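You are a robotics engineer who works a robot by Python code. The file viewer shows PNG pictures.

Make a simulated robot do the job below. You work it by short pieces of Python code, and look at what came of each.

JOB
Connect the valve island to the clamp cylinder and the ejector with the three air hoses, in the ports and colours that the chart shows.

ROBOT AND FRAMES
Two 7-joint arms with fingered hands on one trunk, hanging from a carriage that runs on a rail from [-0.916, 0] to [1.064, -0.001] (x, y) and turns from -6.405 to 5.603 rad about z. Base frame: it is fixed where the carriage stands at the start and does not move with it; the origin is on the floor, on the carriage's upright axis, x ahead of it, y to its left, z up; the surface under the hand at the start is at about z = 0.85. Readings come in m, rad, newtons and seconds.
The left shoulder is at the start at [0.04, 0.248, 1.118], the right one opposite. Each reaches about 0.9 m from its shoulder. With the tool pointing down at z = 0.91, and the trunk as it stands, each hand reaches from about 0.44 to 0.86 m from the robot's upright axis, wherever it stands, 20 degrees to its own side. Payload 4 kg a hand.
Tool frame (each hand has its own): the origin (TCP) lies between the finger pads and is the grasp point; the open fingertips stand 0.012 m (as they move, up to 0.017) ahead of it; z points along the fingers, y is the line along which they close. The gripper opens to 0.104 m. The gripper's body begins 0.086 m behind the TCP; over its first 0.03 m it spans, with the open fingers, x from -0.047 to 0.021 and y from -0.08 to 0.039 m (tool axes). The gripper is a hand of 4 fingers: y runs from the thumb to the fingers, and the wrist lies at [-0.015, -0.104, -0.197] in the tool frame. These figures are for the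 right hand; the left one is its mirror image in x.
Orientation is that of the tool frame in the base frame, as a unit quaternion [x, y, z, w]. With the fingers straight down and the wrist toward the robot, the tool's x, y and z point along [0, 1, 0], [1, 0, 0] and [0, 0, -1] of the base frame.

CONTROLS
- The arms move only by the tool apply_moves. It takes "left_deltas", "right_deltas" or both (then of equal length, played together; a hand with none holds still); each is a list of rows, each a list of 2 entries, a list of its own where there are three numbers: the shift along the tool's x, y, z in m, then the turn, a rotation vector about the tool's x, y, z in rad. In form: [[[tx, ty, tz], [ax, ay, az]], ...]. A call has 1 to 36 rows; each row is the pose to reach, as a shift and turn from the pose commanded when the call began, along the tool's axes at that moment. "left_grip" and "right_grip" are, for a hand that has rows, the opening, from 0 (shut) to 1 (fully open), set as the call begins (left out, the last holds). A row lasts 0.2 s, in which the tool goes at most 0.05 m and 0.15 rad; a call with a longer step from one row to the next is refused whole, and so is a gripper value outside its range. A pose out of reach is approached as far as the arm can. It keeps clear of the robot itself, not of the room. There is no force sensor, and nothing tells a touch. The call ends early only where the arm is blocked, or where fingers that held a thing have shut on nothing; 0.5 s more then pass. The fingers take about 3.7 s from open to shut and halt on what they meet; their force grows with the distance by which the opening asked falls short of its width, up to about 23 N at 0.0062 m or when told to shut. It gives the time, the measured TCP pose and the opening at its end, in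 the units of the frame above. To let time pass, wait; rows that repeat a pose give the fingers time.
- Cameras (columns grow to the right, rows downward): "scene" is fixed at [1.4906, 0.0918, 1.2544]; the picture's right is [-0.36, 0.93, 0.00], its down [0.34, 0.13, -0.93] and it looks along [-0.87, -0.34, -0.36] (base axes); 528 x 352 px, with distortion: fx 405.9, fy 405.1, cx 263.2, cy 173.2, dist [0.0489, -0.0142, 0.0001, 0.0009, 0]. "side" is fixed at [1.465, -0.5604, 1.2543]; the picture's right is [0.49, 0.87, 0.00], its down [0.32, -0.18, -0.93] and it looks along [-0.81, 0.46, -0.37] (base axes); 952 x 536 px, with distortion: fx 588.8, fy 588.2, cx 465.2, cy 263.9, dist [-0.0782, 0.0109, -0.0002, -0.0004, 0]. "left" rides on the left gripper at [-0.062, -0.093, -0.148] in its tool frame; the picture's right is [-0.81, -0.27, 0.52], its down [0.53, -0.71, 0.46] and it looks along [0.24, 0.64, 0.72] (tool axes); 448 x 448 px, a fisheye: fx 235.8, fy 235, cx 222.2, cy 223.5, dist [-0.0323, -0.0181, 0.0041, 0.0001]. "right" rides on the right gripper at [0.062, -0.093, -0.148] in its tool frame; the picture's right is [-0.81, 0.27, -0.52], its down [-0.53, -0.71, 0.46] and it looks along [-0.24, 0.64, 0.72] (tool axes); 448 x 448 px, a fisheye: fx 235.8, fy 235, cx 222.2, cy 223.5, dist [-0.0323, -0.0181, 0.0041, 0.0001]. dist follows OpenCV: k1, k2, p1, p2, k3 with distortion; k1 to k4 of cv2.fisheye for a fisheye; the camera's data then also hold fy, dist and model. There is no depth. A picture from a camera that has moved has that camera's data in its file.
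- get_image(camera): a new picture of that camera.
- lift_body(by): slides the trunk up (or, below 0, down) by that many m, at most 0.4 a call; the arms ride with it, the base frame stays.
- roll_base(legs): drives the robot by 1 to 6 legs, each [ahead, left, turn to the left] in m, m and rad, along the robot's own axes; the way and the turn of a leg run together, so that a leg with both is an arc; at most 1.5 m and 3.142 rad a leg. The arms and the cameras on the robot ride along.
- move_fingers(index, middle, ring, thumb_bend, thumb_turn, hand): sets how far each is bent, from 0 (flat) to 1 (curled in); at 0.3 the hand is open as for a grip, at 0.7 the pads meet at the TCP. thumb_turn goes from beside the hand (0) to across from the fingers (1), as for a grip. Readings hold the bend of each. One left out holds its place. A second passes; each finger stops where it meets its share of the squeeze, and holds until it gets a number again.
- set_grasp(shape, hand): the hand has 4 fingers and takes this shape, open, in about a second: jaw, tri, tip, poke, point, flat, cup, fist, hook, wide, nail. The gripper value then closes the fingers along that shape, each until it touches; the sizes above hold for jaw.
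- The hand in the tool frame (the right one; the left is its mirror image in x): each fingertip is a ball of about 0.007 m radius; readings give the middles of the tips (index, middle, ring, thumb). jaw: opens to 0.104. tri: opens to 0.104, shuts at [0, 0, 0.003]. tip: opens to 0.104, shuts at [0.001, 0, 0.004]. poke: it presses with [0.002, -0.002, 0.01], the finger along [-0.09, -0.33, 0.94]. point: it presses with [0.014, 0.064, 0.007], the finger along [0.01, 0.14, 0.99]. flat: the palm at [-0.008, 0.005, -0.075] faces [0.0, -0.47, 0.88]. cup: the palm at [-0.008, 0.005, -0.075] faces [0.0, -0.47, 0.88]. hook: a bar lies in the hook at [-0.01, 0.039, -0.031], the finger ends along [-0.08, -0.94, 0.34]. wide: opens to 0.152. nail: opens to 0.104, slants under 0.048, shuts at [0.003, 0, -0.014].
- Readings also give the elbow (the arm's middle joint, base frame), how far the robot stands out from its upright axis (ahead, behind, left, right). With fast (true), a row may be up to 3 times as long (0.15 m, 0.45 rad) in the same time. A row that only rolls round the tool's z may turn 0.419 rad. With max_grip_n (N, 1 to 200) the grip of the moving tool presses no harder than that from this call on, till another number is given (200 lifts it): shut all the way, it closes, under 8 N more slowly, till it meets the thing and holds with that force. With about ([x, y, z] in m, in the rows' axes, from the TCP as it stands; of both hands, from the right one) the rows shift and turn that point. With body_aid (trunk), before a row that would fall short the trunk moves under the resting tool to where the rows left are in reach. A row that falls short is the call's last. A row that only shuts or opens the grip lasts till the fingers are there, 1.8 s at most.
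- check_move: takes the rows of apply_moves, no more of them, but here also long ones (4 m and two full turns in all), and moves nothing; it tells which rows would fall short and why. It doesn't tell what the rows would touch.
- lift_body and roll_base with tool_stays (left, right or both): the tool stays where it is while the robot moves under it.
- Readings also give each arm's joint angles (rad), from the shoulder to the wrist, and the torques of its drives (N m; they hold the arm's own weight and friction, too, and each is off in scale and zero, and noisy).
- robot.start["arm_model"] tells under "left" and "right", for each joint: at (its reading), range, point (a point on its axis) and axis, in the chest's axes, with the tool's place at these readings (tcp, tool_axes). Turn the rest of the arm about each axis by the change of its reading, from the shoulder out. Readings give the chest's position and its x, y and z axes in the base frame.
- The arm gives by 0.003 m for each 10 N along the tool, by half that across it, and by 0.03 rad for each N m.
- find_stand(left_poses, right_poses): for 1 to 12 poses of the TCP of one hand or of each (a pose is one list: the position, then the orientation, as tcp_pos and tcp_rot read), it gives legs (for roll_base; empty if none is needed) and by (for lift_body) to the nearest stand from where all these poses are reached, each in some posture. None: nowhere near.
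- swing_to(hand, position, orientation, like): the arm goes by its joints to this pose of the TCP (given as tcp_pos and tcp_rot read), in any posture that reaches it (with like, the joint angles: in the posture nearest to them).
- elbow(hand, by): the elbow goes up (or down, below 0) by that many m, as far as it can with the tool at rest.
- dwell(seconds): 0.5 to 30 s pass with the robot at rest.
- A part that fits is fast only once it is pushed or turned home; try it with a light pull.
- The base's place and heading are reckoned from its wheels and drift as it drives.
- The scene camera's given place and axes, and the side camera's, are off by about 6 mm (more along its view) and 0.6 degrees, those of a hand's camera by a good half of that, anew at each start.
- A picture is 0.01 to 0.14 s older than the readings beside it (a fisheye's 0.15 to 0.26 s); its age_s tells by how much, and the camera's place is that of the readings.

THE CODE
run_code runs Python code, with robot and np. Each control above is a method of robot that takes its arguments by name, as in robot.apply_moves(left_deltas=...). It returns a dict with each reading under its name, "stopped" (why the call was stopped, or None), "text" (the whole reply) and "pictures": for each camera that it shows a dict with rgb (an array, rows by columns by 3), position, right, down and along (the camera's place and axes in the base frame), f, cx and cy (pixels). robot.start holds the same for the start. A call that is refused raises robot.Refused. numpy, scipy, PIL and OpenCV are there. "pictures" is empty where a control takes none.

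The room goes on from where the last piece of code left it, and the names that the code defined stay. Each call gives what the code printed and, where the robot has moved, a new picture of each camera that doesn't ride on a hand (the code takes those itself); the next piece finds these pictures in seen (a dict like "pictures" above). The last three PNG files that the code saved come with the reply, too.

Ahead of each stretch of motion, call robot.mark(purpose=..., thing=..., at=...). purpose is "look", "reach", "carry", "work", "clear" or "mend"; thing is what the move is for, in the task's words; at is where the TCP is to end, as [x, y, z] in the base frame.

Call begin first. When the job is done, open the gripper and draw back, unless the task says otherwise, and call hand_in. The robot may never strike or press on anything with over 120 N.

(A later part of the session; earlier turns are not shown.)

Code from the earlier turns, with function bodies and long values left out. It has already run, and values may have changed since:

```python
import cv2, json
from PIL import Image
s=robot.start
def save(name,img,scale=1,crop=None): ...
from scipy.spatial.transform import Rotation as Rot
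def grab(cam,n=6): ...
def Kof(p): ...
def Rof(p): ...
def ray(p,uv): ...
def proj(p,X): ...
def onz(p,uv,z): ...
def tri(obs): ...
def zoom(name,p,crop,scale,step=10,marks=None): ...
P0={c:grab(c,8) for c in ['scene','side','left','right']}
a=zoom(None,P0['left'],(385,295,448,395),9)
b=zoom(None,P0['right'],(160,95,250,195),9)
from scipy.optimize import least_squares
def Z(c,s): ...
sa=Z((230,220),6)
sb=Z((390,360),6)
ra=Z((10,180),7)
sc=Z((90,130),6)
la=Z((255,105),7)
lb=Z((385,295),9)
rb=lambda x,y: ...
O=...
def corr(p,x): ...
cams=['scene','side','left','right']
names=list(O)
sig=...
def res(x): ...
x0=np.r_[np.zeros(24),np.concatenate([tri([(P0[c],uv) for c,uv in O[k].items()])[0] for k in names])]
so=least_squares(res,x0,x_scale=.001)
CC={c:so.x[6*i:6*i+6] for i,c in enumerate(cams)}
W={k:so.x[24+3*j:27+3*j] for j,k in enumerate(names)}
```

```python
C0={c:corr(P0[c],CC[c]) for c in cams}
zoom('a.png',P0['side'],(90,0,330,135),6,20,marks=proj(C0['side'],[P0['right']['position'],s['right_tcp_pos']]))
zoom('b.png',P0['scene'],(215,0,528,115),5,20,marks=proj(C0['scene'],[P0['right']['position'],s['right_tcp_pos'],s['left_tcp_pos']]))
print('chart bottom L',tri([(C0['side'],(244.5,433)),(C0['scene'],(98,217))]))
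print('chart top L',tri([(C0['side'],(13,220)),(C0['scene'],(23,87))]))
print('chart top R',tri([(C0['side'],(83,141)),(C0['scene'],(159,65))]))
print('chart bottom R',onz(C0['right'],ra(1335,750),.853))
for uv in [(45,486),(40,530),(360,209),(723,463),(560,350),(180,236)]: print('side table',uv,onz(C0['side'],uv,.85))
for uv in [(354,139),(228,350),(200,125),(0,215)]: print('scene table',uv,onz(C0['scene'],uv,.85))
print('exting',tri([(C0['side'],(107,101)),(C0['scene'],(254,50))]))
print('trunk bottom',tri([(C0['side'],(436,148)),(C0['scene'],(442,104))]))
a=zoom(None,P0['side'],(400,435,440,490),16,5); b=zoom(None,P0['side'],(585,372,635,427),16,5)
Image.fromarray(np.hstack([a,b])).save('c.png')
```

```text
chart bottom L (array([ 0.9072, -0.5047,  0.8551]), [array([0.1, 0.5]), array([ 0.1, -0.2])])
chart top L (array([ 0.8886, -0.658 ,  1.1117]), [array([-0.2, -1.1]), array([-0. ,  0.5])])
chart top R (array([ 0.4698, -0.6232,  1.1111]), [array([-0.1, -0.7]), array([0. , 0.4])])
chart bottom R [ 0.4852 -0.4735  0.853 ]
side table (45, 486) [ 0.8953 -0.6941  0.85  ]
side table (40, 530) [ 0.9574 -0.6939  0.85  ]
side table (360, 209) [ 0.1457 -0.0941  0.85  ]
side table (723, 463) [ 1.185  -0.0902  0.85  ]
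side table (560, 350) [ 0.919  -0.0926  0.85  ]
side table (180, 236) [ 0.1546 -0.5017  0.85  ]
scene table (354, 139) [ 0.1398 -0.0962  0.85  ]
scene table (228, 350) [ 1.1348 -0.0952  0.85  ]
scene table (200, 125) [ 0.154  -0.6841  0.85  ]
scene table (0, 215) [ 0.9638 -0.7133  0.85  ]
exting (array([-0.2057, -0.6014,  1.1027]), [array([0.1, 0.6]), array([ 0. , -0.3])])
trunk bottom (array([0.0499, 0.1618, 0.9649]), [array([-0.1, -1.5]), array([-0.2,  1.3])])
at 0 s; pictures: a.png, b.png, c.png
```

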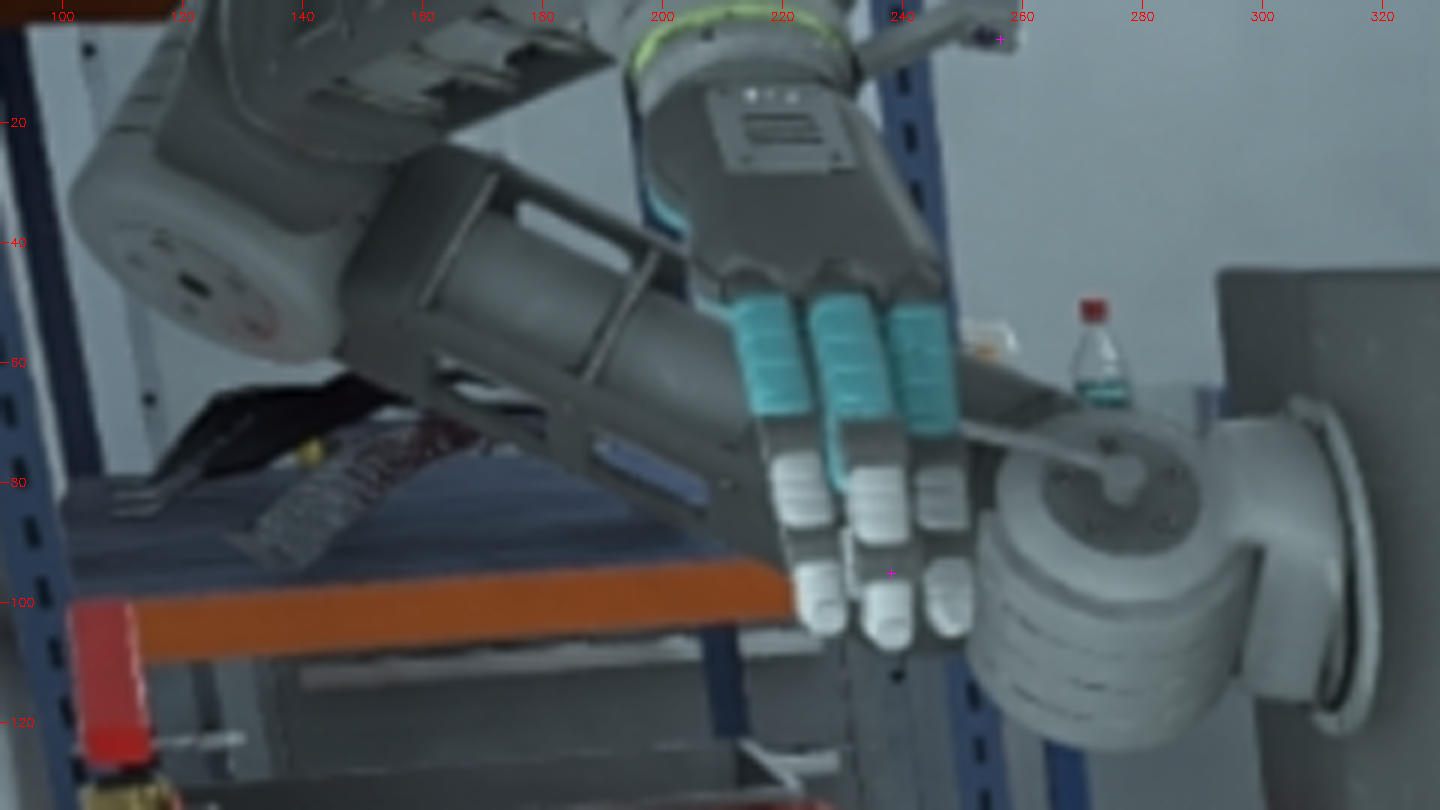

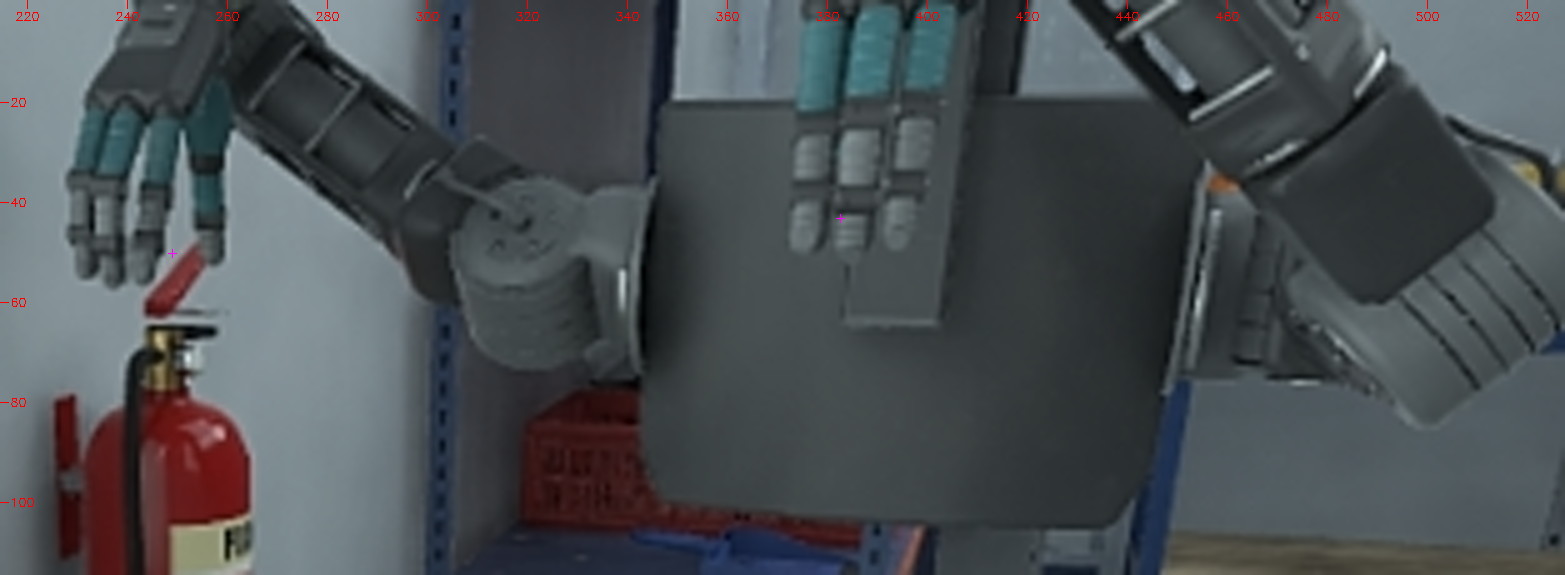

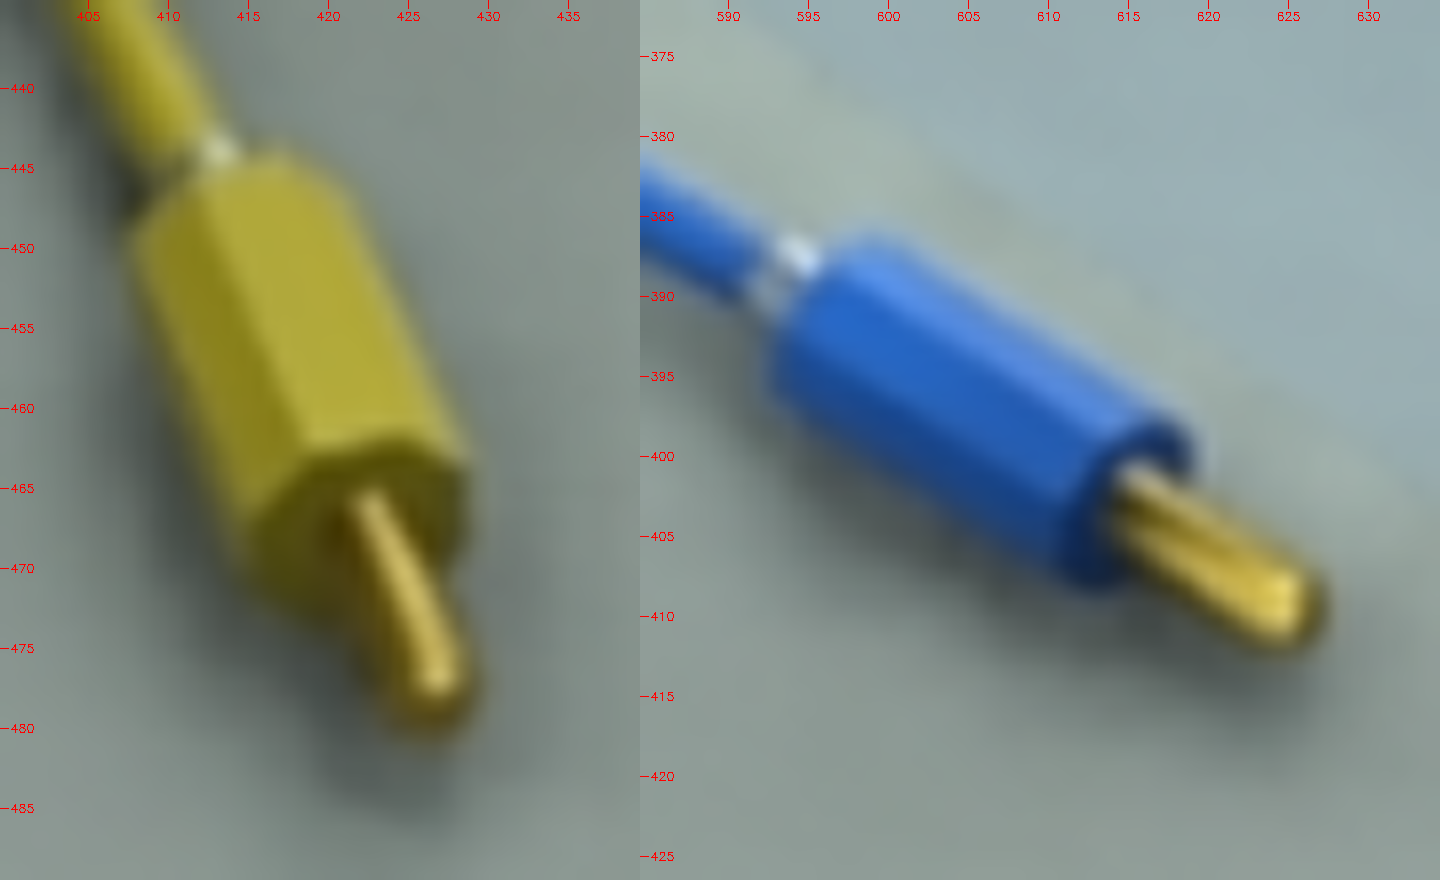

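```python
AM={h:{k:np.array(v) for k,v in s['arm_model'][h].items()} for h in ['left','right']}
def rodr(a,t):
    K=np.array([[0,-a[2],a[1]],[a[2],0,-a[0]],[-a[1],a[0],0]]); return np.eye(3)+np.sin(t)*K+(1-np.cos(t))*K@K
for h in AM: AM[h]['axis']=AM[h]['axis']/np.linalg.norm(AM[h]['axis'],axis=1)[:,None]
def fk(h,q):
    m=AM[h];R=np.eye(3);t=np.zeros(3);pts=[];ax=[]
    for i in range(7):
        pts.append(R@m['point'][i]+t);ax.append(R@m['axis'][i])
        Ri=rodr(m['axis'][i],q[i]-m['at'][i]);t=t+R@(m['point'][i]-Ri@m['point'][i]);R=R@Ri
    p=R@m['tcp']+t;pts=np.array(pts);ax=np.array(ax)
    J=np.vstack([np.cross(ax,p-pts).T,ax.T])
    return p,R@m['tool_axes'].T,pts,J
def rv(R): return cv2.Rodrigues(R)[0].ravel()
def ik(h,p,R,q,it=40,ns=0.05):
    q=np.array(q,float);lo,hi=AM[h]['range'].T;mid=(lo+hi)/2;hw=(hi-lo)/2
    for i in range(it):
        pp,RR,_,J=fk(h,q);e=np.r_[p-pp,rv(R@RR.T)]
        Ji=J.T@np.linalg.inv(J@J.T+1e-4*np.eye(6));u=(q-mid)/hw
        dq=Ji@e+(np.eye(7)-Ji@J)@(-ns*u**5*(i<it-3))
        q=np.clip(q+dq*min(1,.3/max(1e-9,abs(dq).max())),lo,hi)
    pp,RR,_,J=fk(h,q);return q,np.linalg.norm(p-pp)+.2*np.linalg.norm(rv(R@RR.T))
def margin(h,q): lo,hi=AM[h]['range'].T; return np.minimum(q-lo,hi-q).min()
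SG={'right':1,'left':-1}
def tframe(h,a): # plug frame in tool: columns d (to stem), y, n
    d=np.array([SG[h]*np.cos(a),0,np.sin(a)]);n=np.array([-SG[h]*np.sin(a),0,np.cos(a)]);return np.array([d,np.cross(n,d),n]).T
def Rfor(h,a,d,n):
    d=np.array(d,float);d/=np.linalg.norm(d);n=np.array(n,float);n-=d*(n@d);n/=np.linalg.norm(n)
    return np.array([d,np.cross(n,d),n]).T@tframe(h,a).T
def hd(deg): return np.array([np.cos(np.radians(deg)),np.sin(np.radians(deg)),0])
DN=np.array([0,0,-1.]);UP=-DN
def tochest(st,p,R):
    Rz=rodr(UP,np.radians(st[1]));return Rz.T@(p-np.array([st[0],0,1.118+st[2]])),Rz.T@R
def track(h,st,poses,q):
    out=[];p0,R0,_,_=fk(h,q);mm=9;me=0;tot=0
    for p,R in poses:
        p,R=tochest(st,np.array(p),R);r=rv(R0.T@R);n=int(max(np.linalg.norm(p-p0)/.05,np.linalg.norm(r)/.15))+1
        m=9
        for i in range(1,n+1):
            q2,e=ik(h,p0+(p-p0)*i/n,R0@cv2.Rodrigues(r*i/n)[0],q,7,.08);tot+=abs(q2-q).sum();q=q2;m=min(m,margin(h,q));me=max(me,e)
        out.append((q,m,e,fk(h,q)[2]));p0,R0=p,R
    return out,me,tot
a=np.radians(12)
def farposes(yaw):
    L=[]
    for k,pt in [('kF','p5'),('yF','p4'),('bF','p2')]:
        d=W[k+'_tip']-W[k+'_col'];d[2]=0;d/=np.linalg.norm(d)
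        L+=[(W[k+'_col']+d*.016+UP*.005,Rfor('right',a,d,DN)),(W[pt]+UP*.017,Rfor('right',a,DN,hd(yaw)))]
    return L
import time;t0=time.time()
for st in [(x,hh,l) for x in (.5,.7,.9) for hh in (0,-30,-60,-90) for l in (.1,.3)]:
    r=[]
    for yaw in (-90,-125):
        o,me,tot=track('right',st,farposes(yaw),AM['right']['at']);r.append((round(min(x[1] for x in o),2),round(me,3),round(tot,1)))
    print(st,*[tuple(map(float,x)) for x in r])
print(time.time()-t0)
```

```text
(0.5, 0, 0.1) (0.0, 0.249, 25.3) (0.0, 0.249, 21.2)
(0.5, 0, 0.3) (0.0, 0.459, 23.6) (0.0, 0.45, 20.6)
(0.5, -30, 0.1) (0.0, 0.576, 28.5) (0.0, 0.575, 22.2)
(0.5, -30, 0.3) (0.0, 0.732, 25.4) (0.0, 0.719, 20.9)
(0.5, -60, 0.1) (0.0, 0.856, 28.8) (0.0, 0.842, 22.0)
(0.5, -60, 0.3) (0.0, 1.017, 27.5) (0.0, 0.987, 19.9)
(0.5, -90, 0.1) (0.0, 1.133, 30.6) (0.0, 1.123, 19.0)
(0.5, -90, 0.3) (0.0, 1.204, 34.1) (0.0, 1.321, 16.0)
(0.7, 0, 0.1) (0.0, 0.409, 17.4) (0.0, 0.244, 18.7)
(0.7, 0, 0.3) (0.0, 0.217, 28.6) (0.0, 0.217, 27.3)
(0.7, -30, 0.1) (0.0, 0.39, 27.0) (0.0, 0.372, 19.3)
(0.7, -30, 0.3) (0.0, 0.617, 23.9) (0.0, 0.569, 18.9)
(0.7, -60, 0.1) (0.0, 0.638, 31.7) (0.0, 0.614, 21.7)
(0.7, -60, 0.3) (0.0, 0.808, 30.9) (0.0, 0.799, 19.5)
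(0.7, -90, 0.1) (0.0, 0.847, 33.3) (0.0, 0.842, 23.1)
(0.7, -90, 0.3) (0.0, 1.38, 43.7) (0.0, 1.052, 20.6)
(0.9, 0, 0.1) (0.0, 0.7, 39.4) (0.0, 0.7, 34.9)
(0.9, 0, 0.3) (0.0, 0.577, 36.3) (0.0, 0.577, 34.8)
(0.9, -30, 0.1) (0.0, 0.794, 37.2) (0.0, 0.794, 34.3)
(0.9, -30, 0.3) (0.0, 0.628, 34.3) (0.0, 0.628, 33.2)
(0.9, -60, 0.1) (0.0, 0.927, 46.9) (0.0, 0.939, 37.5)
(0.9, -60, 0.3) (0.0, 0.716, 33.4) (0.0, 0.716, 31.0)
(0.9, -90, 0.1) (0.0, 1.029, 52.8) (0.0, 1.063, 45.1)
(0.9, -90, 0.3) (0.0, 0.777, 34.2) (0.0, 0.777, 30.4)
7.53573203086853
at 0 s; pictures: none, as the robot has not moved
```

```python
st=(.6,-20,.15)
o,me,tot=track('right',st,farposes(-110),AM['right']['at'])
for x,(p,R) in zip(o,farposes(-110)): print(p,x[0],round(x[1],2),round(x[2],3),np.linalg.det(R))
def allsol(h,st,p,R,n=40,seed=0):
    rng=np.random.default_rng(seed);lo,hi=AM[h]['range'].T;p,R=tochest(st,np.array(p),R);S=[]
    for i in range(n):
        q,e=ik(h,p,R,lo+(hi-lo)*rng.uniform(.1,.9,7),60,.15)
        if e<1e-3 and not any(abs(q-x).max()<.5 for x in S): S.append(q)
    return sorted(S,key=lambda q:-margin(h,q))
for p,R in farposes(-110)[:2]:
    print(p)
    for q in allsol('right',st,p,R): print('  ',q.round(2),round(margin('right',q),2),fk('right',q)[2][3].round(2))
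```

```text
[ 0.9783 -0.1838  0.8653] [-1.1519  2.5656  0.9428  2.1201  1.0632 -1.5948  3.002 ] 0.0 0.308 1.0000000000000004
[ 0.7719 -0.3904  0.9118] [-1.1519  2.5656  0.5057  2.3206  0.9732 -2.0071  2.0426] 0.0 0.261 1.0000000000000004
[ 1.0277 -0.3593  0.8637] [-1.1519  2.5656  0.735   1.8168  1.1934 -1.3461  3.002 ] 0.0 0.211 1.0000000000000004
[ 0.8077 -0.3904  0.9119] [-1.1519  2.5656  0.5362  2.2541  0.9404 -2.0071  1.9211] 0.0 0.261 1.0000000000000004
[ 1.0422 -0.1259  0.8658] [-1.1519  2.5656  1.0154  1.9503  1.1939 -1.5839  3.002 ] 0.0 0.402 1.0000000000000002
[ 0.8801 -0.3903  0.9123] [-1.1519  2.5656  0.6005  2.1067  0.8885 -2.0071  1.7093] 0.0 0.281 1.0000000000000004
[ 0.9783 -0.1838  0.8653]
   [ 1.57  0.15 -2.18  1.91 -2.12  1.61 -0.1 ] 0.39 [ 0.36 -0.27 -0.02]
   [-0.09 -0.2  -0.65  1.91 -0.89 -1.73  1.5 ] 0.2 [ 0.04 -0.17 -0.32]
   [-0.13 -0.25 -0.62  1.91  2.2   1.69 -1.68] 0.15 [ 0.03 -0.15 -0.31]
   [ 1.09  0.34 -1.73  1.91  0.57 -1.95  2.71] 0.06 [ 0.32 -0.33 -0.15]
[ 0.7719 -0.3904  0.9118]
   [-0.46  0.37 -0.63  2.21 -1.4  -1.64  0.09] 0.31 [-0.08 -0.35 -0.29]
   [ 2.89  2.56  2.3   2.21  1.91  1.89 -2.99] 0.01 [-0.01 -0.41 -0.28]
at 0 s; pictures: none, as the robot has not moved
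```

```python
def rodrs(a,t):
    K=np.array([[0,-a[2],a[1]],[a[2],0,-a[0]],[-a[1],a[0],0]]);t=np.asarray(t)[:,None,None]; return np.eye(3)+np.sin(t)*K+(1-np.cos(t))*(K@K)
ZM={}
for h in AM:
    p,R,pts,J=fk(h,np.zeros(7)); ZM[h]=dict(p=p,R=R,pts=pts,ax=J[3:].T); print(h,pts.round(3),J[3:].T.round(2),p)
def dec(Rs,a1,a2,a3):
    v=Rs@a3; c=v@a1; A=a1@a3; B=a1@np.cross(a2,a3); ph=np.arctan2(B,A); dl=np.arccos(np.clip(c/np.hypot(A,B),-1,1)); out=[]
    for t2 in (ph+dl,ph-dl):
        R2=rodrs(a2,t2); u=R2@a3; up=u-np.outer(u@a1,a1); vp=v-np.outer(c,a1)
        t1=np.arctan2(np.cross(up,vp)@a1,(up*vp).sum(1)); R3=(rodrs(a1,t1)@R2).transpose(0,2,1)@Rs
        w=R3@a2; t3=np.arctan2(np.cross(a2,w)@a3,w@a2); out.append(np.c_[t1,(t2+np.pi)%(2*np.pi)-np.pi,t3])
    return out
PS=np.radians(np.arange(-180,180,5))
def swivel(h,p,R):
    z=ZM[h];S=z['pts'][1];E=z['pts'][3];Wr=z['pts'][5];ax=z['ax'];Rt=R@z['R'].T;Wt=p+Rt@(Wr-z['p']);D=np.linalg.norm(Wt-S)
    if 'tab' not in z:
        t=np.linspace(.25,2.5133,200);z['tab']=(np.linalg.norm(rodrs(ax[3],t)@(Wr-E)+E-S,axis=1)[::-1],t[::-1])
    if D<z['tab'][0][0] or D>z['tab'][0][-1]: return None
    q4=np.interp(D,*z['tab']);w0=rodr(ax[3],q4)@(Wr-E)+E-S;w0/=np.linalg.norm(w0);e0=E-S-w0*(w0@(E-S));e0/=np.linalg.norm(e0)
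    w=(Wt-S)/D;o=np.array([0,-SG[h],0.]);e=o-w*(w@o);e/=np.linalg.norm(e)
    Rs=rodrs(w,-SG[h]*PS)@(np.array([w,e,np.cross(w,e)]).T@np.array([w0,e0,np.cross(w0,e0)]))
    sh=dec(Rs,*ax[:3]);wr=dec((Rs@rodr(ax[3],q4)).transpose(0,2,1)@Rt,*ax[4:])
    sh.sort(key=lambda x:abs(x[:,1]).mean());wr.sort(key=lambda x:x[:,1].mean())
    Q=np.array([np.c_[x,np.full(len(PS),q4),y] for x in sh for y in wr]);lo,hi=AM[h]['range'].T
    return Q,np.minimum(Q-lo,hi-Q).min(2),S+Rs@(E-S),Wt
def clear(st,El,Wt,p):
    Rz=rodr(UP,np.radians(st[1]));c=np.full(len(El),9.)
    for f,r in [(0,.075),(.33,.06),(.66,.055),(1,.05)]:
        X=El*(1-f)+Wt*f;Xw=X@Rz.T+[st[0],0,1.118+st[2]]
        c=np.minimum(c,np.linalg.norm(np.maximum(abs(X-[-.02,0,-.04])-[.09,.17,.115],0),axis=1)-r)
        c=np.minimum(c,np.linalg.norm(np.maximum(abs(X-[-.02,0,.5])-[.11,.06,.55],0),axis=1)-r)
        c=np.minimum(c,np.hypot(np.maximum(Xw[:,2]-.9,0),np.maximum(Xw[:,1]+.09,0))-r)
        c=np.minimum(c,Xw[:,1]+.69-r)
        c=np.minimum(c,np.maximum.reduce([(Xw[:,1]+.475)*.866+(Xw[:,2]-.85)*.5,Xw[:,2]-1.115,.46-Xw[:,0]])-r)
    return c
def interp(poses,dp=.06,dr=.25):
    L=[poses[0]]
    for (p0,R0),(p,R) in zip(poses,poses[1:]):
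        r=rv(R0.T@R);n=int(max(np.linalg.norm(p-p0)/dp,np.linalg.norm(r)/dr))+1
        L+=[(p0+(p-p0)*i/n,R0@cv2.Rodrigues(r*i/n)[0]) for i in range(1,n+1)]
    return L
def score(h,st,poses):
    best=None;wd=np.full(4,999)
    for p,R in interp(poses):
        pc,Rc=tochest(st,p,R);o=swivel(h,pc,Rc)
        if o is None: return np.full(4,-1.),wd*0
        Q,M,El,Wt=o;M=np.minimum(M,clear(st,El,Wt,pc)*10);M=np.minimum(M,abs(Q[:,:,5]));M=np.minimum(M,Q[:,:,3]-.3)
        wd=np.minimum(wd,(M>.1).sum(1)*5)
        best=M if best is None else np.minimum(M,np.max([np.roll(best,k,1) for k in range(-2,3)],0))
    return best.max(1),wd
def nearposes(h,yaw):
    L=[]
    for k,pt in [('bN','close'),('kN','open'),('yN','air')]:
        d=W[k+'_tip']-W[k+'_col'];d[2]=0;d/=np.linalg.norm(d)
        L+=[(W[k+'_col']+d*.016+UP*.005,Rfor(h,a,d,DN)),(W[pt]+UP*.017,Rfor(h,a,DN,hd(yaw)))]
    return L
def search(h,poses,xs,hs,ls,n=6):
    r=[]
    for st in [(x,hh,l) for x in xs for hh in hs for l in ls]:
        b,wd=score(h,st,poses);i=int(np.argmax(b));r.append((round(float(b[i]),2),int(wd[i]),i,st))
    r.sort(reverse=True);print(r[:n]);return r
t0=time.time()
for yaw in (-60,-90,-125): print('far right',yaw);search('right',farposes(yaw),(.2,.3,.4,.5,.6,.75,.9,1.05),(30,15,0,-20,-45,-70,-90),(0,.12,.24,.36))
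print(time.time()-t0)
```

```text
left [[ 0.04   0.176  0.   ]
 [ 0.04   0.248  0.   ]
 [ 0.04   0.248 -0.097]
 [ 0.071  0.248 -0.324]
 [ 0.04   0.248 -0.437]
 [ 0.04   0.248 -0.676]
 [ 0.04   0.248 -0.731]] [[ 0. -1.  0.]
 [ 1.  0. -0.]
 [ 0. -0.  1.]
 [-0. -1. -0.]
 [ 0. -0.  1.]
 [ 0. -1. -0.]
 [-0. -0.  1.]] [ 0.0048  0.2333 -0.8963]
right [[ 0.04  -0.176  0.   ]
 [ 0.04  -0.248  0.   ]
 [ 0.04  -0.248 -0.097]
 [ 0.071 -0.248 -0.324]
 [ 0.04  -0.248 -0.437]
 [ 0.04  -0.248 -0.676]
 [ 0.04  -0.248 -0.731]] [[ 0. -1.  0.]
 [-1.  0.  0.]
 [-0.  0. -1.]
 [-0. -1. -0.]
 [-0. -0. -1.]
 [-0. -1.  0.]
 [-0. -0. -1.]] [ 0.0047 -0.2334 -0.8962]
far right -60
[(0.12, 140, 0, (0.4, 15, 0.36)), (0.12, 135, 0, (0.3, 30, 0.24)), (0.12, 120, 0, (0.5, 0, 0.36)), (0.12, 120, 0, (0.4, 30, 0.36)), (0.12, 120, 0, (0.4, 0, 0.24)), (0.12, 115, 0, (0.9, -45, 0.36))]
far right -90
[(0.17, 125, 0, (0.9, -70, 0.36)), (0.17, 125, 0, (0.9, -90, 0.36)), (0.17, 115, 0, (1.05, -70, 0.36)), (0.17, 115, 0, (0.75, -45, 0.36)), (0.17, 110, 0, (0.4, 15, 0.36)), (0.17, 105, 0, (0.9, -45, 0.36))]
far right -125
[(0.17, 135, 0, (0.9, -90, 0.36)), (0.17, 130, 0, (1.05, -90, 0.36)), (0.17, 125, 0, (1.05, -70, 0.36)), (0.17, 120, 0, (1.05, -90, 0.24)), (0.17, 120, 0, (0.9, -70, 0.36)), (0.17, 115, 0, (0.9, -90, 0.24))]
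22.99294877052307
at 0 s; pictures: none, as the robot has not moved
```

```python
for yaw in (-20,-55): print('near left',yaw);search('left',nearposes('left',yaw),(-.1,0,.1,.2,.3,.4,.5),(0,-20,-45,-70,-90),(0,.12,.24,.36))
for yaw in (-55,-80): print('near right',yaw);search('right',nearposes('right',yaw),(-.3,-.2,-.1,0,.1,.2,.3,.4,.5),(0,-20,-45,-70,-90),(0,.12,.24,.36))
```

```text
near left -20
[(0.16, 140, 0, (0.2, -70, 0.36)), (0.16, 140, 0, (0.1, -70, 0.36)), (0.16, 135, 0, (0.2, -45, 0.24)), (0.16, 135, 0, (0, -70, 0.36)), (0.16, 130, 0, (0.1, -45, 0.36)), (0.16, 130, 0, (0.1, -45, 0.24))]
near left -55
[(0.16, 135, 0, (0.4, -90, 0.36)), (0.16, 130, 0, (0.4, -70, 0.36)), (0.16, 125, 0, (0.3, -90, 0.36)), (0.16, 120, 0, (0.4, -45, 0.24)), (0.16, 115, 0, (0.5, -90, 0.36)), (0.16, 115, 0, (0.4, -70, 0.24))]
near right -55
[(0.16, 135, 0, (-0.1, 0, 0.24)), (0.16, 130, 0, (0.1, 0, 0.36)), (0.16, 130, 0, (0, 0, 0.36)), (0.16, 130, 0, (0, 0, 0.24)), (0.16, 130, 0, (0, -20, 0.24)), (0.16, 125, 0, (0.1, -20, 0.24))]
near right -80
[(0.16, 135, 0, (0.2, -20, 0.36)), (0.16, 130, 0, (0.3, -45, 0.36)), (0.16, 130, 0, (0.1, 0, 0.36)), (0.16, 130, 0, (0.1, -20, 0.24)), (0.16, 130, 0, (0, 0, 0.24)), (0.16, 120, 0, (0.2, -45, 0.24))]
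at 0 s; pictures: none, as the robot has not moved
```

```python
def table(h,poses,xs,hs,ls,br=(0,)):
    for l in ls:
        print(' lift',l,'x=',xs)
        for hh in hs: print('  %4d'%hh,*['/'.join('%3d'%w for w in score(h,(x,hh,l),poses)[1][list(br)])+' ' for x in xs])
for yaw in (-80,-115):
    print('far right',yaw);table('right',farposes(yaw),(.3,.4,.5,.6,.7,.8,.9,1.0),(15,0,-20,-45,-70,-90),(.2,.3,.4),(0,2))
print('near left');table('left',nearposes('left',-40),(.1,.2,.3,.4,.5,.6,.7),(0,-20,-45,-70,-90),(.2,.3,.4))
print('near right');table('right',nearposes('right',-60),(0,.1,.2,.3,.4,.5,.6,.7),(0,-20,-45,-70,-90),(.2,.3,.4),(0,2))
```

```text
far right -80
 lift 0.2 x= (0.3, 0.4, 0.5, 0.6, 0.7, 0.8, 0.9, 1.0)
    15 100/  0   60/  0   35/  0    0/  0    0/  0    0/  0    0/  0    0/  0 
     0   0/  0   75/  0   50/  0   20/  0    5/  0    0/  0    0/  0    0/  0 
   -20   0/  0    0/  0   80/  0   60/  0   30/  0   20/  0    0/  0    0/  0 
   -45   0/  0    0/  0    0/  0    0/  0   55/  0   50/  0   25/  0    0/  0 
   -70   0/  0    0/  0    0/  0    0/  0    0/  0   95/  0   90/  0    0/  0 
   -90   0/  0    0/  0    0/  0    0/  0    0/  0   95/  0   65/  0   50/  0 
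 lift 0.3 x= (0.3, 0.4, 0.5, 0.6, 0.7, 0.8, 0.9, 1.0)
    15   0/  0   95/  0   65/  0   40/  0   10/  0    0/  0    0/  0    0/  0 
     0   0/  0    0/  0   80/  0   60/  0   35/  0   10/  0    0/  0    0/  0 
   -20   0/  0    0/  0    0/  0   80/  0   65/  0   45/  0   25/  0   10/  0 
   -45   0/  0    0/  0    0/  0    0/  0   95/  0   90/  0   75/  0   45/  0 
   -70   0/  0    0/  0    0/  0    0/  0    0/  0  115/  0  120/  0   95/  0 
   -90   0/  0    0/  0    0/  0    0/  0    0/  0   75/  0   90/  0   75/  0 
 lift 0.4 x= (0.3, 0.4, 0.5, 0.6, 0.7, 0.8, 0.9, 1.0)
    15   0/  0    0/  0  100/  0   80/  0   60/  0   55/  0   40/  0    0/  0 
     0   0/  0    0/  0  125/  0   95/  0   75/  0   70/  0   60/  0    0/  0 
   -20   0/  0    0/  0    0/  0   75/  0  100/  0   90/  0   90/  0   55/  0 
   -45   0/  0    0/  0    0/  0    0/  0    0/  0  125/  0  115/  0  115/  0 
   -70   0/  0    0/  0    0/  0    0/  0    0/  0   95/  0  130/  0  115/  0 
   -90   0/  0    0/  0    0/  0    0/  0    0/  0    0/  0  115/  0   95/  0 
far right -115
 lift 0.2 x= (0.3, 0.4, 0.5, 0.6, 0.7, 0.8, 0.9, 1.0)
    15  50/  0   35/  0   20/  0   10/  0    0/  0    0/  0    0/  0    0/  0 
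     0   0/  0   40/  0   30/  0   20/  0   15/  0    0/  0    0/  0    0/  0 
   -20   0/  0    0/  0   40/  0   35/  0   20/  0   15/  0    0/  0    0/  0 
   -45   0/  0    0/  0    0/  0    0/  0   40/  0   50/  0   35/  0    0/  0 
   -70   0/  0    0/  0    0/  0    0/  0    0/  0   60/  0   75/  0    0/  0 
   -90   0/  0    0/  0    0/  0    0/  0    0/  0   95/  0  110/  0   95/  0 
 lift 0.3 x= (0.3, 0.4, 0.5, 0.6, 0.7, 0.8, 0.9, 1.0)
    15   0/  0   60/  0   40/  0   35/  0   30/  0    0/  0    0/  0    0/  0 
     0   0/  0    0/  0   50/  0   40/  0   30/  0   15/  0    0/  0    0/  0 
   -20   0/  0    0/  0    0/  0   50/  0   45/  0   50/  0   20/  0    5/  0 
   -45   0/  0    0/  0    0/  0    0/  0   65/  0   70/  0   75/  0   45/  0 
   -70   0/  0    0/  0    0/  0    0/  0    0/  0  110/  0  110/  0  110/  0 
   -90   0/  0    0/  0    0/  0    0/  0    0/  0   75/  0  135/  0  125/  0 
 lift 0.4 x= (0.3, 0.4, 0.5, 0.6, 0.7, 0.8, 0.9, 1.0)
    15   0/  0    0/  0   75/  0   60/  0   50/  0   45/  0   40/  0   35/  0 
     0   0/  0    0/  0   85/  0   65/  0   60/  0   55/  0   55/  0   35/  0 
   -20   0/  0    0/  0    0/  0   75/  0   70/  0   65/  0   70/  0   60/  0 
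   -45   0/  0    0/  0    0/  0    0/  0    0/  0  100/  0  100/  0  110/  0 
   -70   0/  0    0/  0    0/  0    0/  0    0/  0   95/  0  135/  0  130/  0 
   -90   0/  0    0/  0    0/  0    0/  0    0/  0    0/  0  130/  0  130/  0 
near left
 lift 0.2 x= (0.1, 0.2, 0.3, 0.4, 0.5, 0.6, 0.7)
     0   0    0   55   70   65   15    0 
   -20  75  120  105   75    0    0    0 
   -45 135  150  145  105    0    0    0 
   -70   0    0  135  135   35    0    0 
   -90   0    0    0   85   70    0    0 
 lift 0.3 x= (0.1, 0.2, 0.3, 0.4, 0.5, 0.6, 0.7)
     0   0    0    0    5    0    0    0 
   -20   0  100   80    0    0    0    0 
   -45 125  135  130   65    0    0    0 
   -70 115  125  135  125    0    0    0 
   -90  55   95  130  115   75    0    0 
 lift 0.4 x= (0.1, 0.2, 0.3, 0.4, 0.5, 0.6, 0.7)
     0   0    0    0    0    0    0    0 
   -20   0    0    0    0    0    0    0 
   -45   0  110   45    0    0    0    0 
   -70 125  120  130    0    0    0    0 
   -90 130  135  140  120    0    0    0 
near right
 lift 0.2 x= (0, 0.1, 0.2, 0.3, 0.4, 0.5, 0.6, 0.7)
     0 115/  0    0/  0    0/  0    0/  0    0/  0    0/  0    0/  0    0/  0 
   -20 125/  0  115/  0    0/  0    0/  0    0/  0    0/  0    0/  0    0/  5 
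   -45   0/  0  120/  0  115/  0    0/  0    0/  0    0/  0    0/  0    0/  0 
   -70   0/  0    0/  0  100/  0  105/  0   70/  0    0/  0    0/  0    0/  0 
   -90   0/  0    0/  0    0/  0   80/  0   85/  0   45/  0   30/  0   10/  0 
 lift 0.3 x= (0, 0.1, 0.2, 0.3, 0.4, 0.5, 0.6, 0.7)
     0 140/  0  125/  0   55/  0   20/  5   15/  5   10/ 10    0/  0    0/  0 
   -20 145/  0  135/  0  110/  0   70/  0   15/  5    5/  0    5/  5   10/  5 
   -45   0/  0    0/  0  135/  0   80/  0   85/  0   20/  0    0/  0    0/  0 
   -70   0/  0    0/  0    0/  0  110/  0   60/  0   55/  0   15/  0    5/  0 
   -90   0/  0    0/  0    0/  0   50/  0   75/  0   40/  0   30/  0   10/  0 
 lift 0.4 x= (0, 0.1, 0.2, 0.3, 0.4, 0.5, 0.6, 0.7)
     0   0/  0  140/  0  125/  0   80/  0   55/  5   50/  0    0/  0    0/  0 
   -20   0/  0    0/  0  130/  0  105/  0   75/  0   50/ 15   45/  0    0/  0 
   -45   0/  0    0/  0    0/  0  120/  0   75/  0   80/  0   45/  0   30/  0 
   -70   0/  0    0/  0    0/  0    0/  0   90/  0   50/  0   30/  0   35/  0 
   -90   0/  0    0/  0    0/  0    0/  0   65/  0   25/  0   25/  0   15/  0
at 0 s; pictures: none, as the robot has not moved
```

```python
def show(r,h=None):
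    global LAST; LAST=r
    print('stopped',r['stopped'],'t',r['clock'],'base',r['robot x, y, heading'],'chest',r['chest position'])
    for hh in ([h] if h else ['left','right']):
        print(hh,r[hh+'_tcp_pos'],r[hh+'_tcp_rot'],'open',r[hh+'_opening'],'bend',r[hh+'_bend']);print(' q',r[hh+'_joint angles'],'el',r[hh+'_elbow']);print(' tips',np.array(r[hh+'_fingertips']).tolist());print(' tau',r[hh+'_joint torques'])
robot.mark(purpose='reach',thing='black air hose, island end',at=[0.978,-0.184,0.865])
r=robot.lift_body(by=0.33);print(r['stopped'])
r=robot.roll_base(legs=[[0.88,0,0],[0,0,-1.22]]);show(r);print(r['text'])
P1={c:grab(c,6) for c in ['left','right']}
save('l.png',P1['left']['rgb'],2); save('r.png',P1['right']['rgb'],2)
```

```text
None
stopped None t 12.0 base [0.8827, -0.0035, -1.197] chest [0.8844, -0.0008, 1.4485]
left [1.0985, -0.5317, 1.5212] [0.982, 0.187, 0.001, 0.001] open 0.1038 bend [0.3, 0.3, 0.3, 0.3, 0.97]
 q [1.6, 0.099, -0.806, 1.41, 0.766, -2.011, 0.873] el [1.259, -0.2469, 1.4789]
 tips [[-0.0066, 0.0579, 0.0035], [0.0111, 0.0592, 0.0038], [0.0276, 0.0599, 0.0003], [0.0, -0.0589, 0.002]]
 tau [19.37, 0.71, 5.42, 1.87, -0.45, 0.51, 0.03]
right [0.6636, -0.4831, 1.482] [0.983, 0.185, 0.0, 0.0] open 0.1037 bend [0.3, 0.3, 0.3, 0.3, 0.97]
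 q [0.737, 2.166, -0.204, 2.229, 2.016, -1.155, 0.473] el [0.3767, -0.137, 1.599]
 tips [[0.0053, 0.0584, 0.0025], [-0.0112, 0.0592, 0.0043], [-0.0274, 0.0589, -0.0004], [-0.0003, -0.0586, 0.0024]]
 tau [2.05, 7.78, 6.15, -5.6, -0.21, 0.55, 0.03]
clock: 12.0
left_tcp_pos: [1.0985, -0.5317, 1.5212]
left_tcp_rot: [0.982, 0.187, 0.001, 0.001]
left_opening: 0.1038
left_shape: jaw
left_bend: [0.3, 0.3, 0.3, 0.3, 0.97]
left_fingertips: [[-0.0066, 0.0579, 0.0035], [0.0111, 0.0592, 0.0038], [0.0276, 0.0599, 0.0003], [0.0, -0.0589, 0.002]]
left_joint angles: [1.6, 0.099, -0.806, 1.41, 0.766, -2.011, 0.873]
left_joint torques: [19.37, 0.71, 5.42, 1.87, -0.45, 0.51, 0.03]
left_elbow: [1.259, -0.2469, 1.4789]
right_tcp_pos: [0.6636, -0.4831, 1.482]
right_tcp_rot: [0.983, 0.185, 0.0, 0.0]
right_opening: 0.1037
right_shape: jaw
right_bend: [0.3, 0.3, 0.3, 0.3, 0.97]
right_fingertips: [[0.0053, 0.0584, 0.0025], [-0.0112, 0.0592, 0.0043], [-0.0274, 0.0589, -0.0004], [-0.0003, -0.0586, 0.0024]]
right_joint angles: [0.737, 2.166, -0.204, 2.229, 2.016, -1.155, 0.473]
right_joint torques: [2.05, 7.78, 6.15, -5.6, -0.21, 0.55, 0.03]
right_elbow: [0.3767, -0.137, 1.599]
trunk travel left (down, up): [-0.571, 0.192]
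robot x, y, heading: [0.8827, -0.0035, -1.197]
stands out: [0.648, 0.129, 0.334, 0.602]
chest position: [0.8844, -0.0008, 1.4485]
chest axes: [[0.3652, -0.9309, -0.0001], [0.9309, 0.3652, -0.0002], [0.0002, 0.0, 1.0]]
at 12 s; pictures: scene, side, l.png, r.png
```

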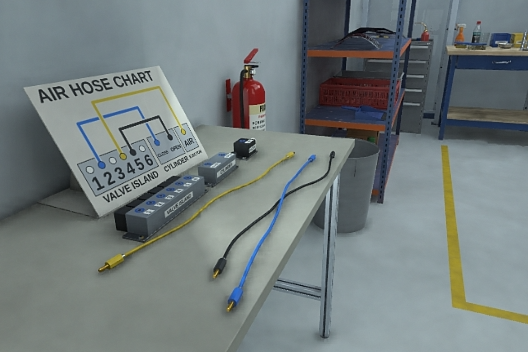

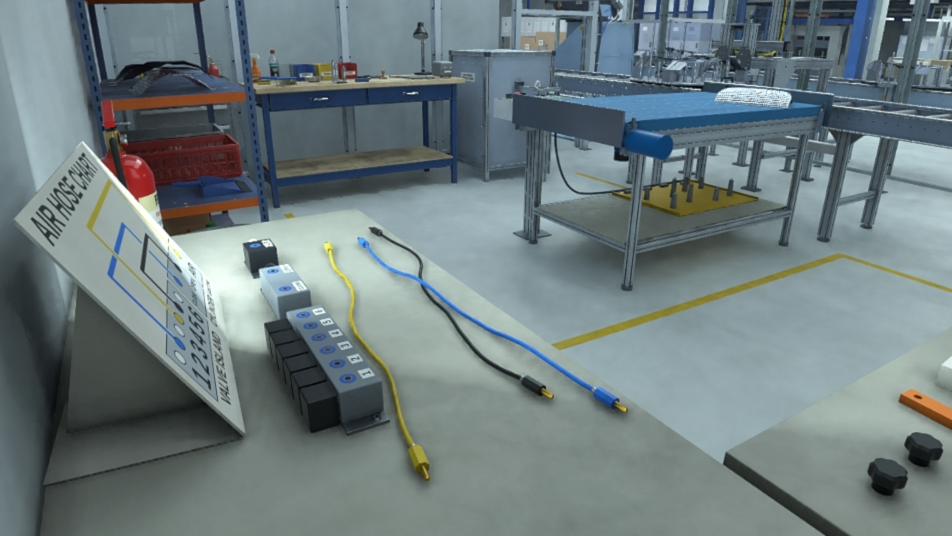

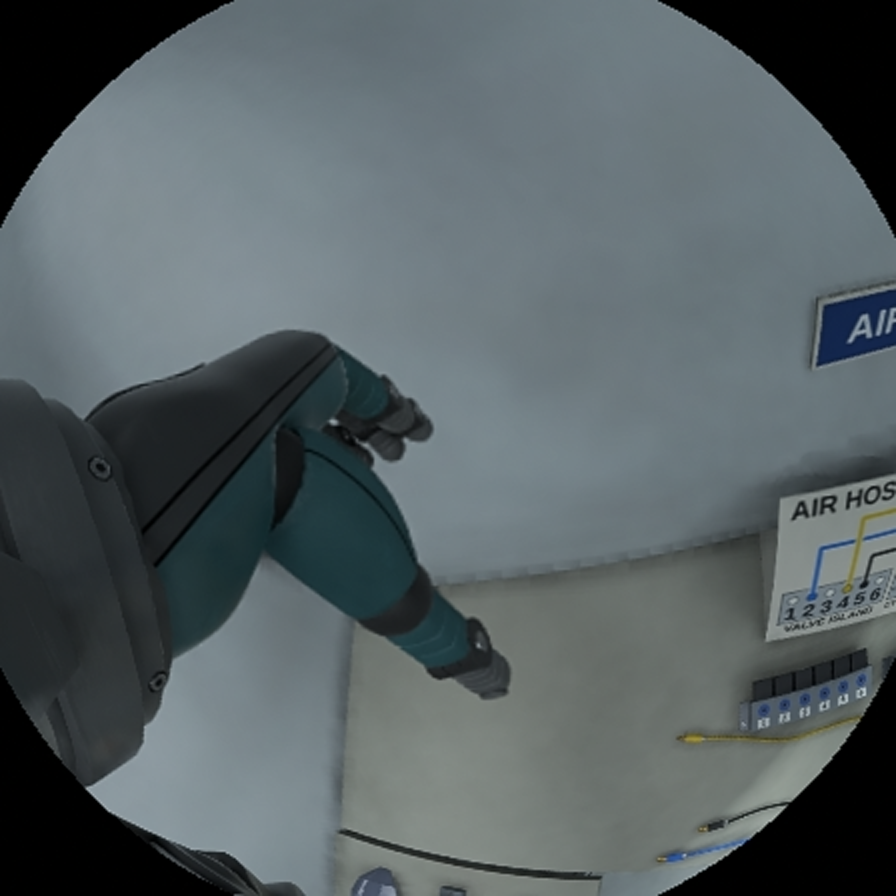

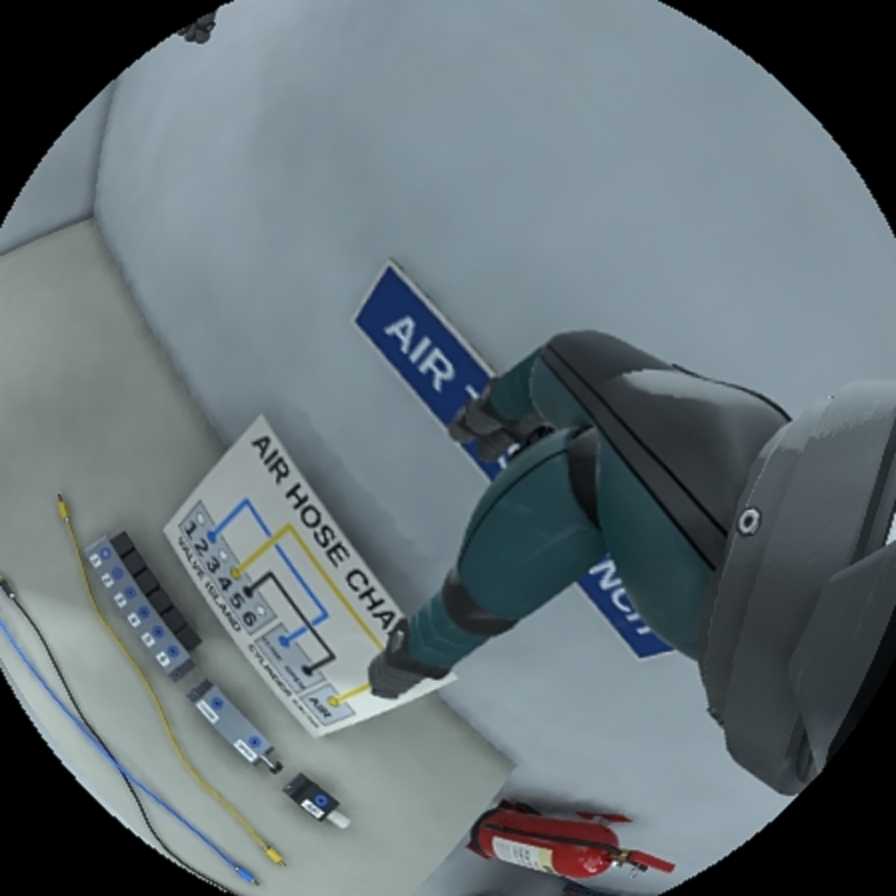

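```python
def stand(r=None):
    r=r or LAST; return (r['chest position'][0],np.degrees(r['robot x, y, heading'][2]),r['chest position'][2]-1.118)
st=stand()
def rng_(h,st,p,R,pr=(-60,-30,0,30)):
    pc,Rc=tochest(st,np.array(p),R);o=swivel(h,pc,Rc)
    if o is None: print('out of reach');return
    Q,M,El,Wt=o;M=np.minimum(M,clear(st,El,Wt,pc)*10)
    ok=np.degrees(PS[M[0]>.1]);print(np.round(p,3),'psi',ok.min().round() if len(ok) else None,ok.max().round() if len(ok) else None)
    for ps in pr:
        i=(ps+180)//5;print('    ',ps,Q[0,i].round(2),round(M[0,i],2),El[i].round(2))
    return Q
for p,R in farposes(-120): rng_('right',st,p,R)
p,R=farposes(-120)[0];Q=rng_('right',st,p+UP*.12,R)
ports=names[:9]
zoom('a.png',P1['right'],(0,235,200,448),5,20,marks=proj(corr(P1['right'],CC['right']),[W[k] for k in names]))
zoom('b.png',P1['left'],(315,305,448,440),7,20,marks=proj(corr(P1['left'],CC['left']),[W[k] for k in names]))
```

```text
[ 0.978 -0.184  0.865] psi -90.0 65.0
     -60 [-0.66  0.06 -0.73  1.83 -0.97 -0.83  1.32] 0.46 [-0.14 -0.25 -0.27]
     -30 [-0.32  0.32 -1.1   1.83 -0.79 -1.14  1.62] 0.68 [-0.05 -0.33 -0.3 ]
     0 [ 0.13  0.43 -1.57  1.83 -0.55 -1.39  1.95] 0.62 [ 0.08 -0.35 -0.31]
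     30 [ 0.58  0.32 -2.04  1.83 -0.25 -1.55  2.32] 0.46 [ 0.2  -0.33 -0.27]
[ 0.772 -0.39   0.912] psi -95.0 30.0
     -60 [-0.6   0.28 -0.48  1.69 -1.91 -0.85  0.7 ] 0.17 [-0.12 -0.32 -0.28]
     -30 [-0.31  0.59 -0.94  1.69 -1.51 -1.22  0.64] 0.17 [-0.03 -0.41 -0.28]
     0 [ 0.17  0.71 -1.57  1.69 -1.16 -1.58  0.73] 0.17 [ 0.08 -0.44 -0.26]
     30 [ 0.65  0.59 -2.2   1.69 -0.75 -1.89  0.94] 0.12 [ 0.2  -0.41 -0.24]
[ 1.028 -0.359  0.864] psi -85.0 60.0
     -60 [-0.16 -0.02 -0.71  1.56 -0.73 -1.12  1.51] 0.38 [ 0.01 -0.22 -0.32]
     -30 [ 0.14  0.22 -1.11  1.56 -0.45 -1.32  1.82] 0.62 [ 0.1  -0.29 -0.32]
     0 [ 0.52  0.31 -1.57  1.56 -0.13 -1.43  2.16] 0.58 [ 0.2  -0.32 -0.28]
     30 [ 0.91  0.22 -2.03  1.56  0.2  -1.41  2.52] 0.48 [ 0.29 -0.29 -0.21]
[ 0.808 -0.39   0.912] psi -95.0 30.0
     -60 [-0.55  0.22 -0.53  1.65 -1.9  -0.87  0.64] 0.17 [-0.1  -0.3  -0.29]
     -30 [-0.26  0.51 -0.98  1.65 -1.5  -1.23  0.58] 0.17 [-0.02 -0.38 -0.29]
     0 [ 0.2   0.63 -1.57  1.65 -1.14 -1.59  0.68] 0.17 [ 0.09 -0.41 -0.28]
     30 [ 0.65  0.51 -2.16  1.65 -0.72 -1.89  0.9 ] 0.12 [ 0.2  -0.38 -0.25]
[ 1.042 -0.126  0.866] psi -75.0 75.0
     -60 [-0.67 -0.13 -0.83  1.63 -1.24 -0.9   1.53] 0.27 [-0.14 -0.18 -0.26]
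     -30 [-0.34  0.08 -1.17  1.63 -0.95 -1.23  1.72] 0.48 [-0.06 -0.25 -0.31]
     0 [ 0.05  0.16 -1.57  1.63 -0.63 -1.49  1.98] 0.52 [ 0.06 -0.27 -0.32]
     30 [ 0.44  0.08 -1.97  1.63 -0.25 -1.65  2.31] 0.36 [ 0.17 -0.25 -0.3 ]
[ 0.88  -0.39   0.912] psi -90.0 35.0
     -60 [-0.43  0.09 -0.62  1.54 -1.88 -0.92  0.55] 0.18 [-0.07 -0.26 -0.31]
     -30 [-0.14  0.35 -1.05  1.54 -1.47 -1.26  0.5 ] 0.18 [ 0.01 -0.33 -0.31]
     0 [ 0.25  0.45 -1.57  1.54 -1.09 -1.6   0.6 ] 0.18 [ 0.12 -0.36 -0.3 ]
     30 [ 0.64  0.35 -2.09  1.54 -0.66 -1.86  0.83] 0.14 [ 0.22 -0.33 -0.26]
[ 0.978 -0.184  0.985] psi -80.0 75.0
     -60 [-0.74  0.09 -0.84  2.19 -0.92 -1.08  1.11] 0.32 [-0.16 -0.26 -0.25]
     -30 [-0.32  0.36 -1.15  2.19 -0.75 -1.41  1.42] 0.32 [-0.05 -0.34 -0.3 ]
     0 [ 0.19  0.46 -1.57  2.19 -0.49 -1.67  1.78] 0.32 [ 0.1  -0.36 -0.3 ]
     30 [ 0.7   0.36 -1.99  2.19 -0.14 -1.81  2.22] 0.19 [ 0.23 -0.34 -0.25]
at 12 s; pictures: a.png, b.png
```

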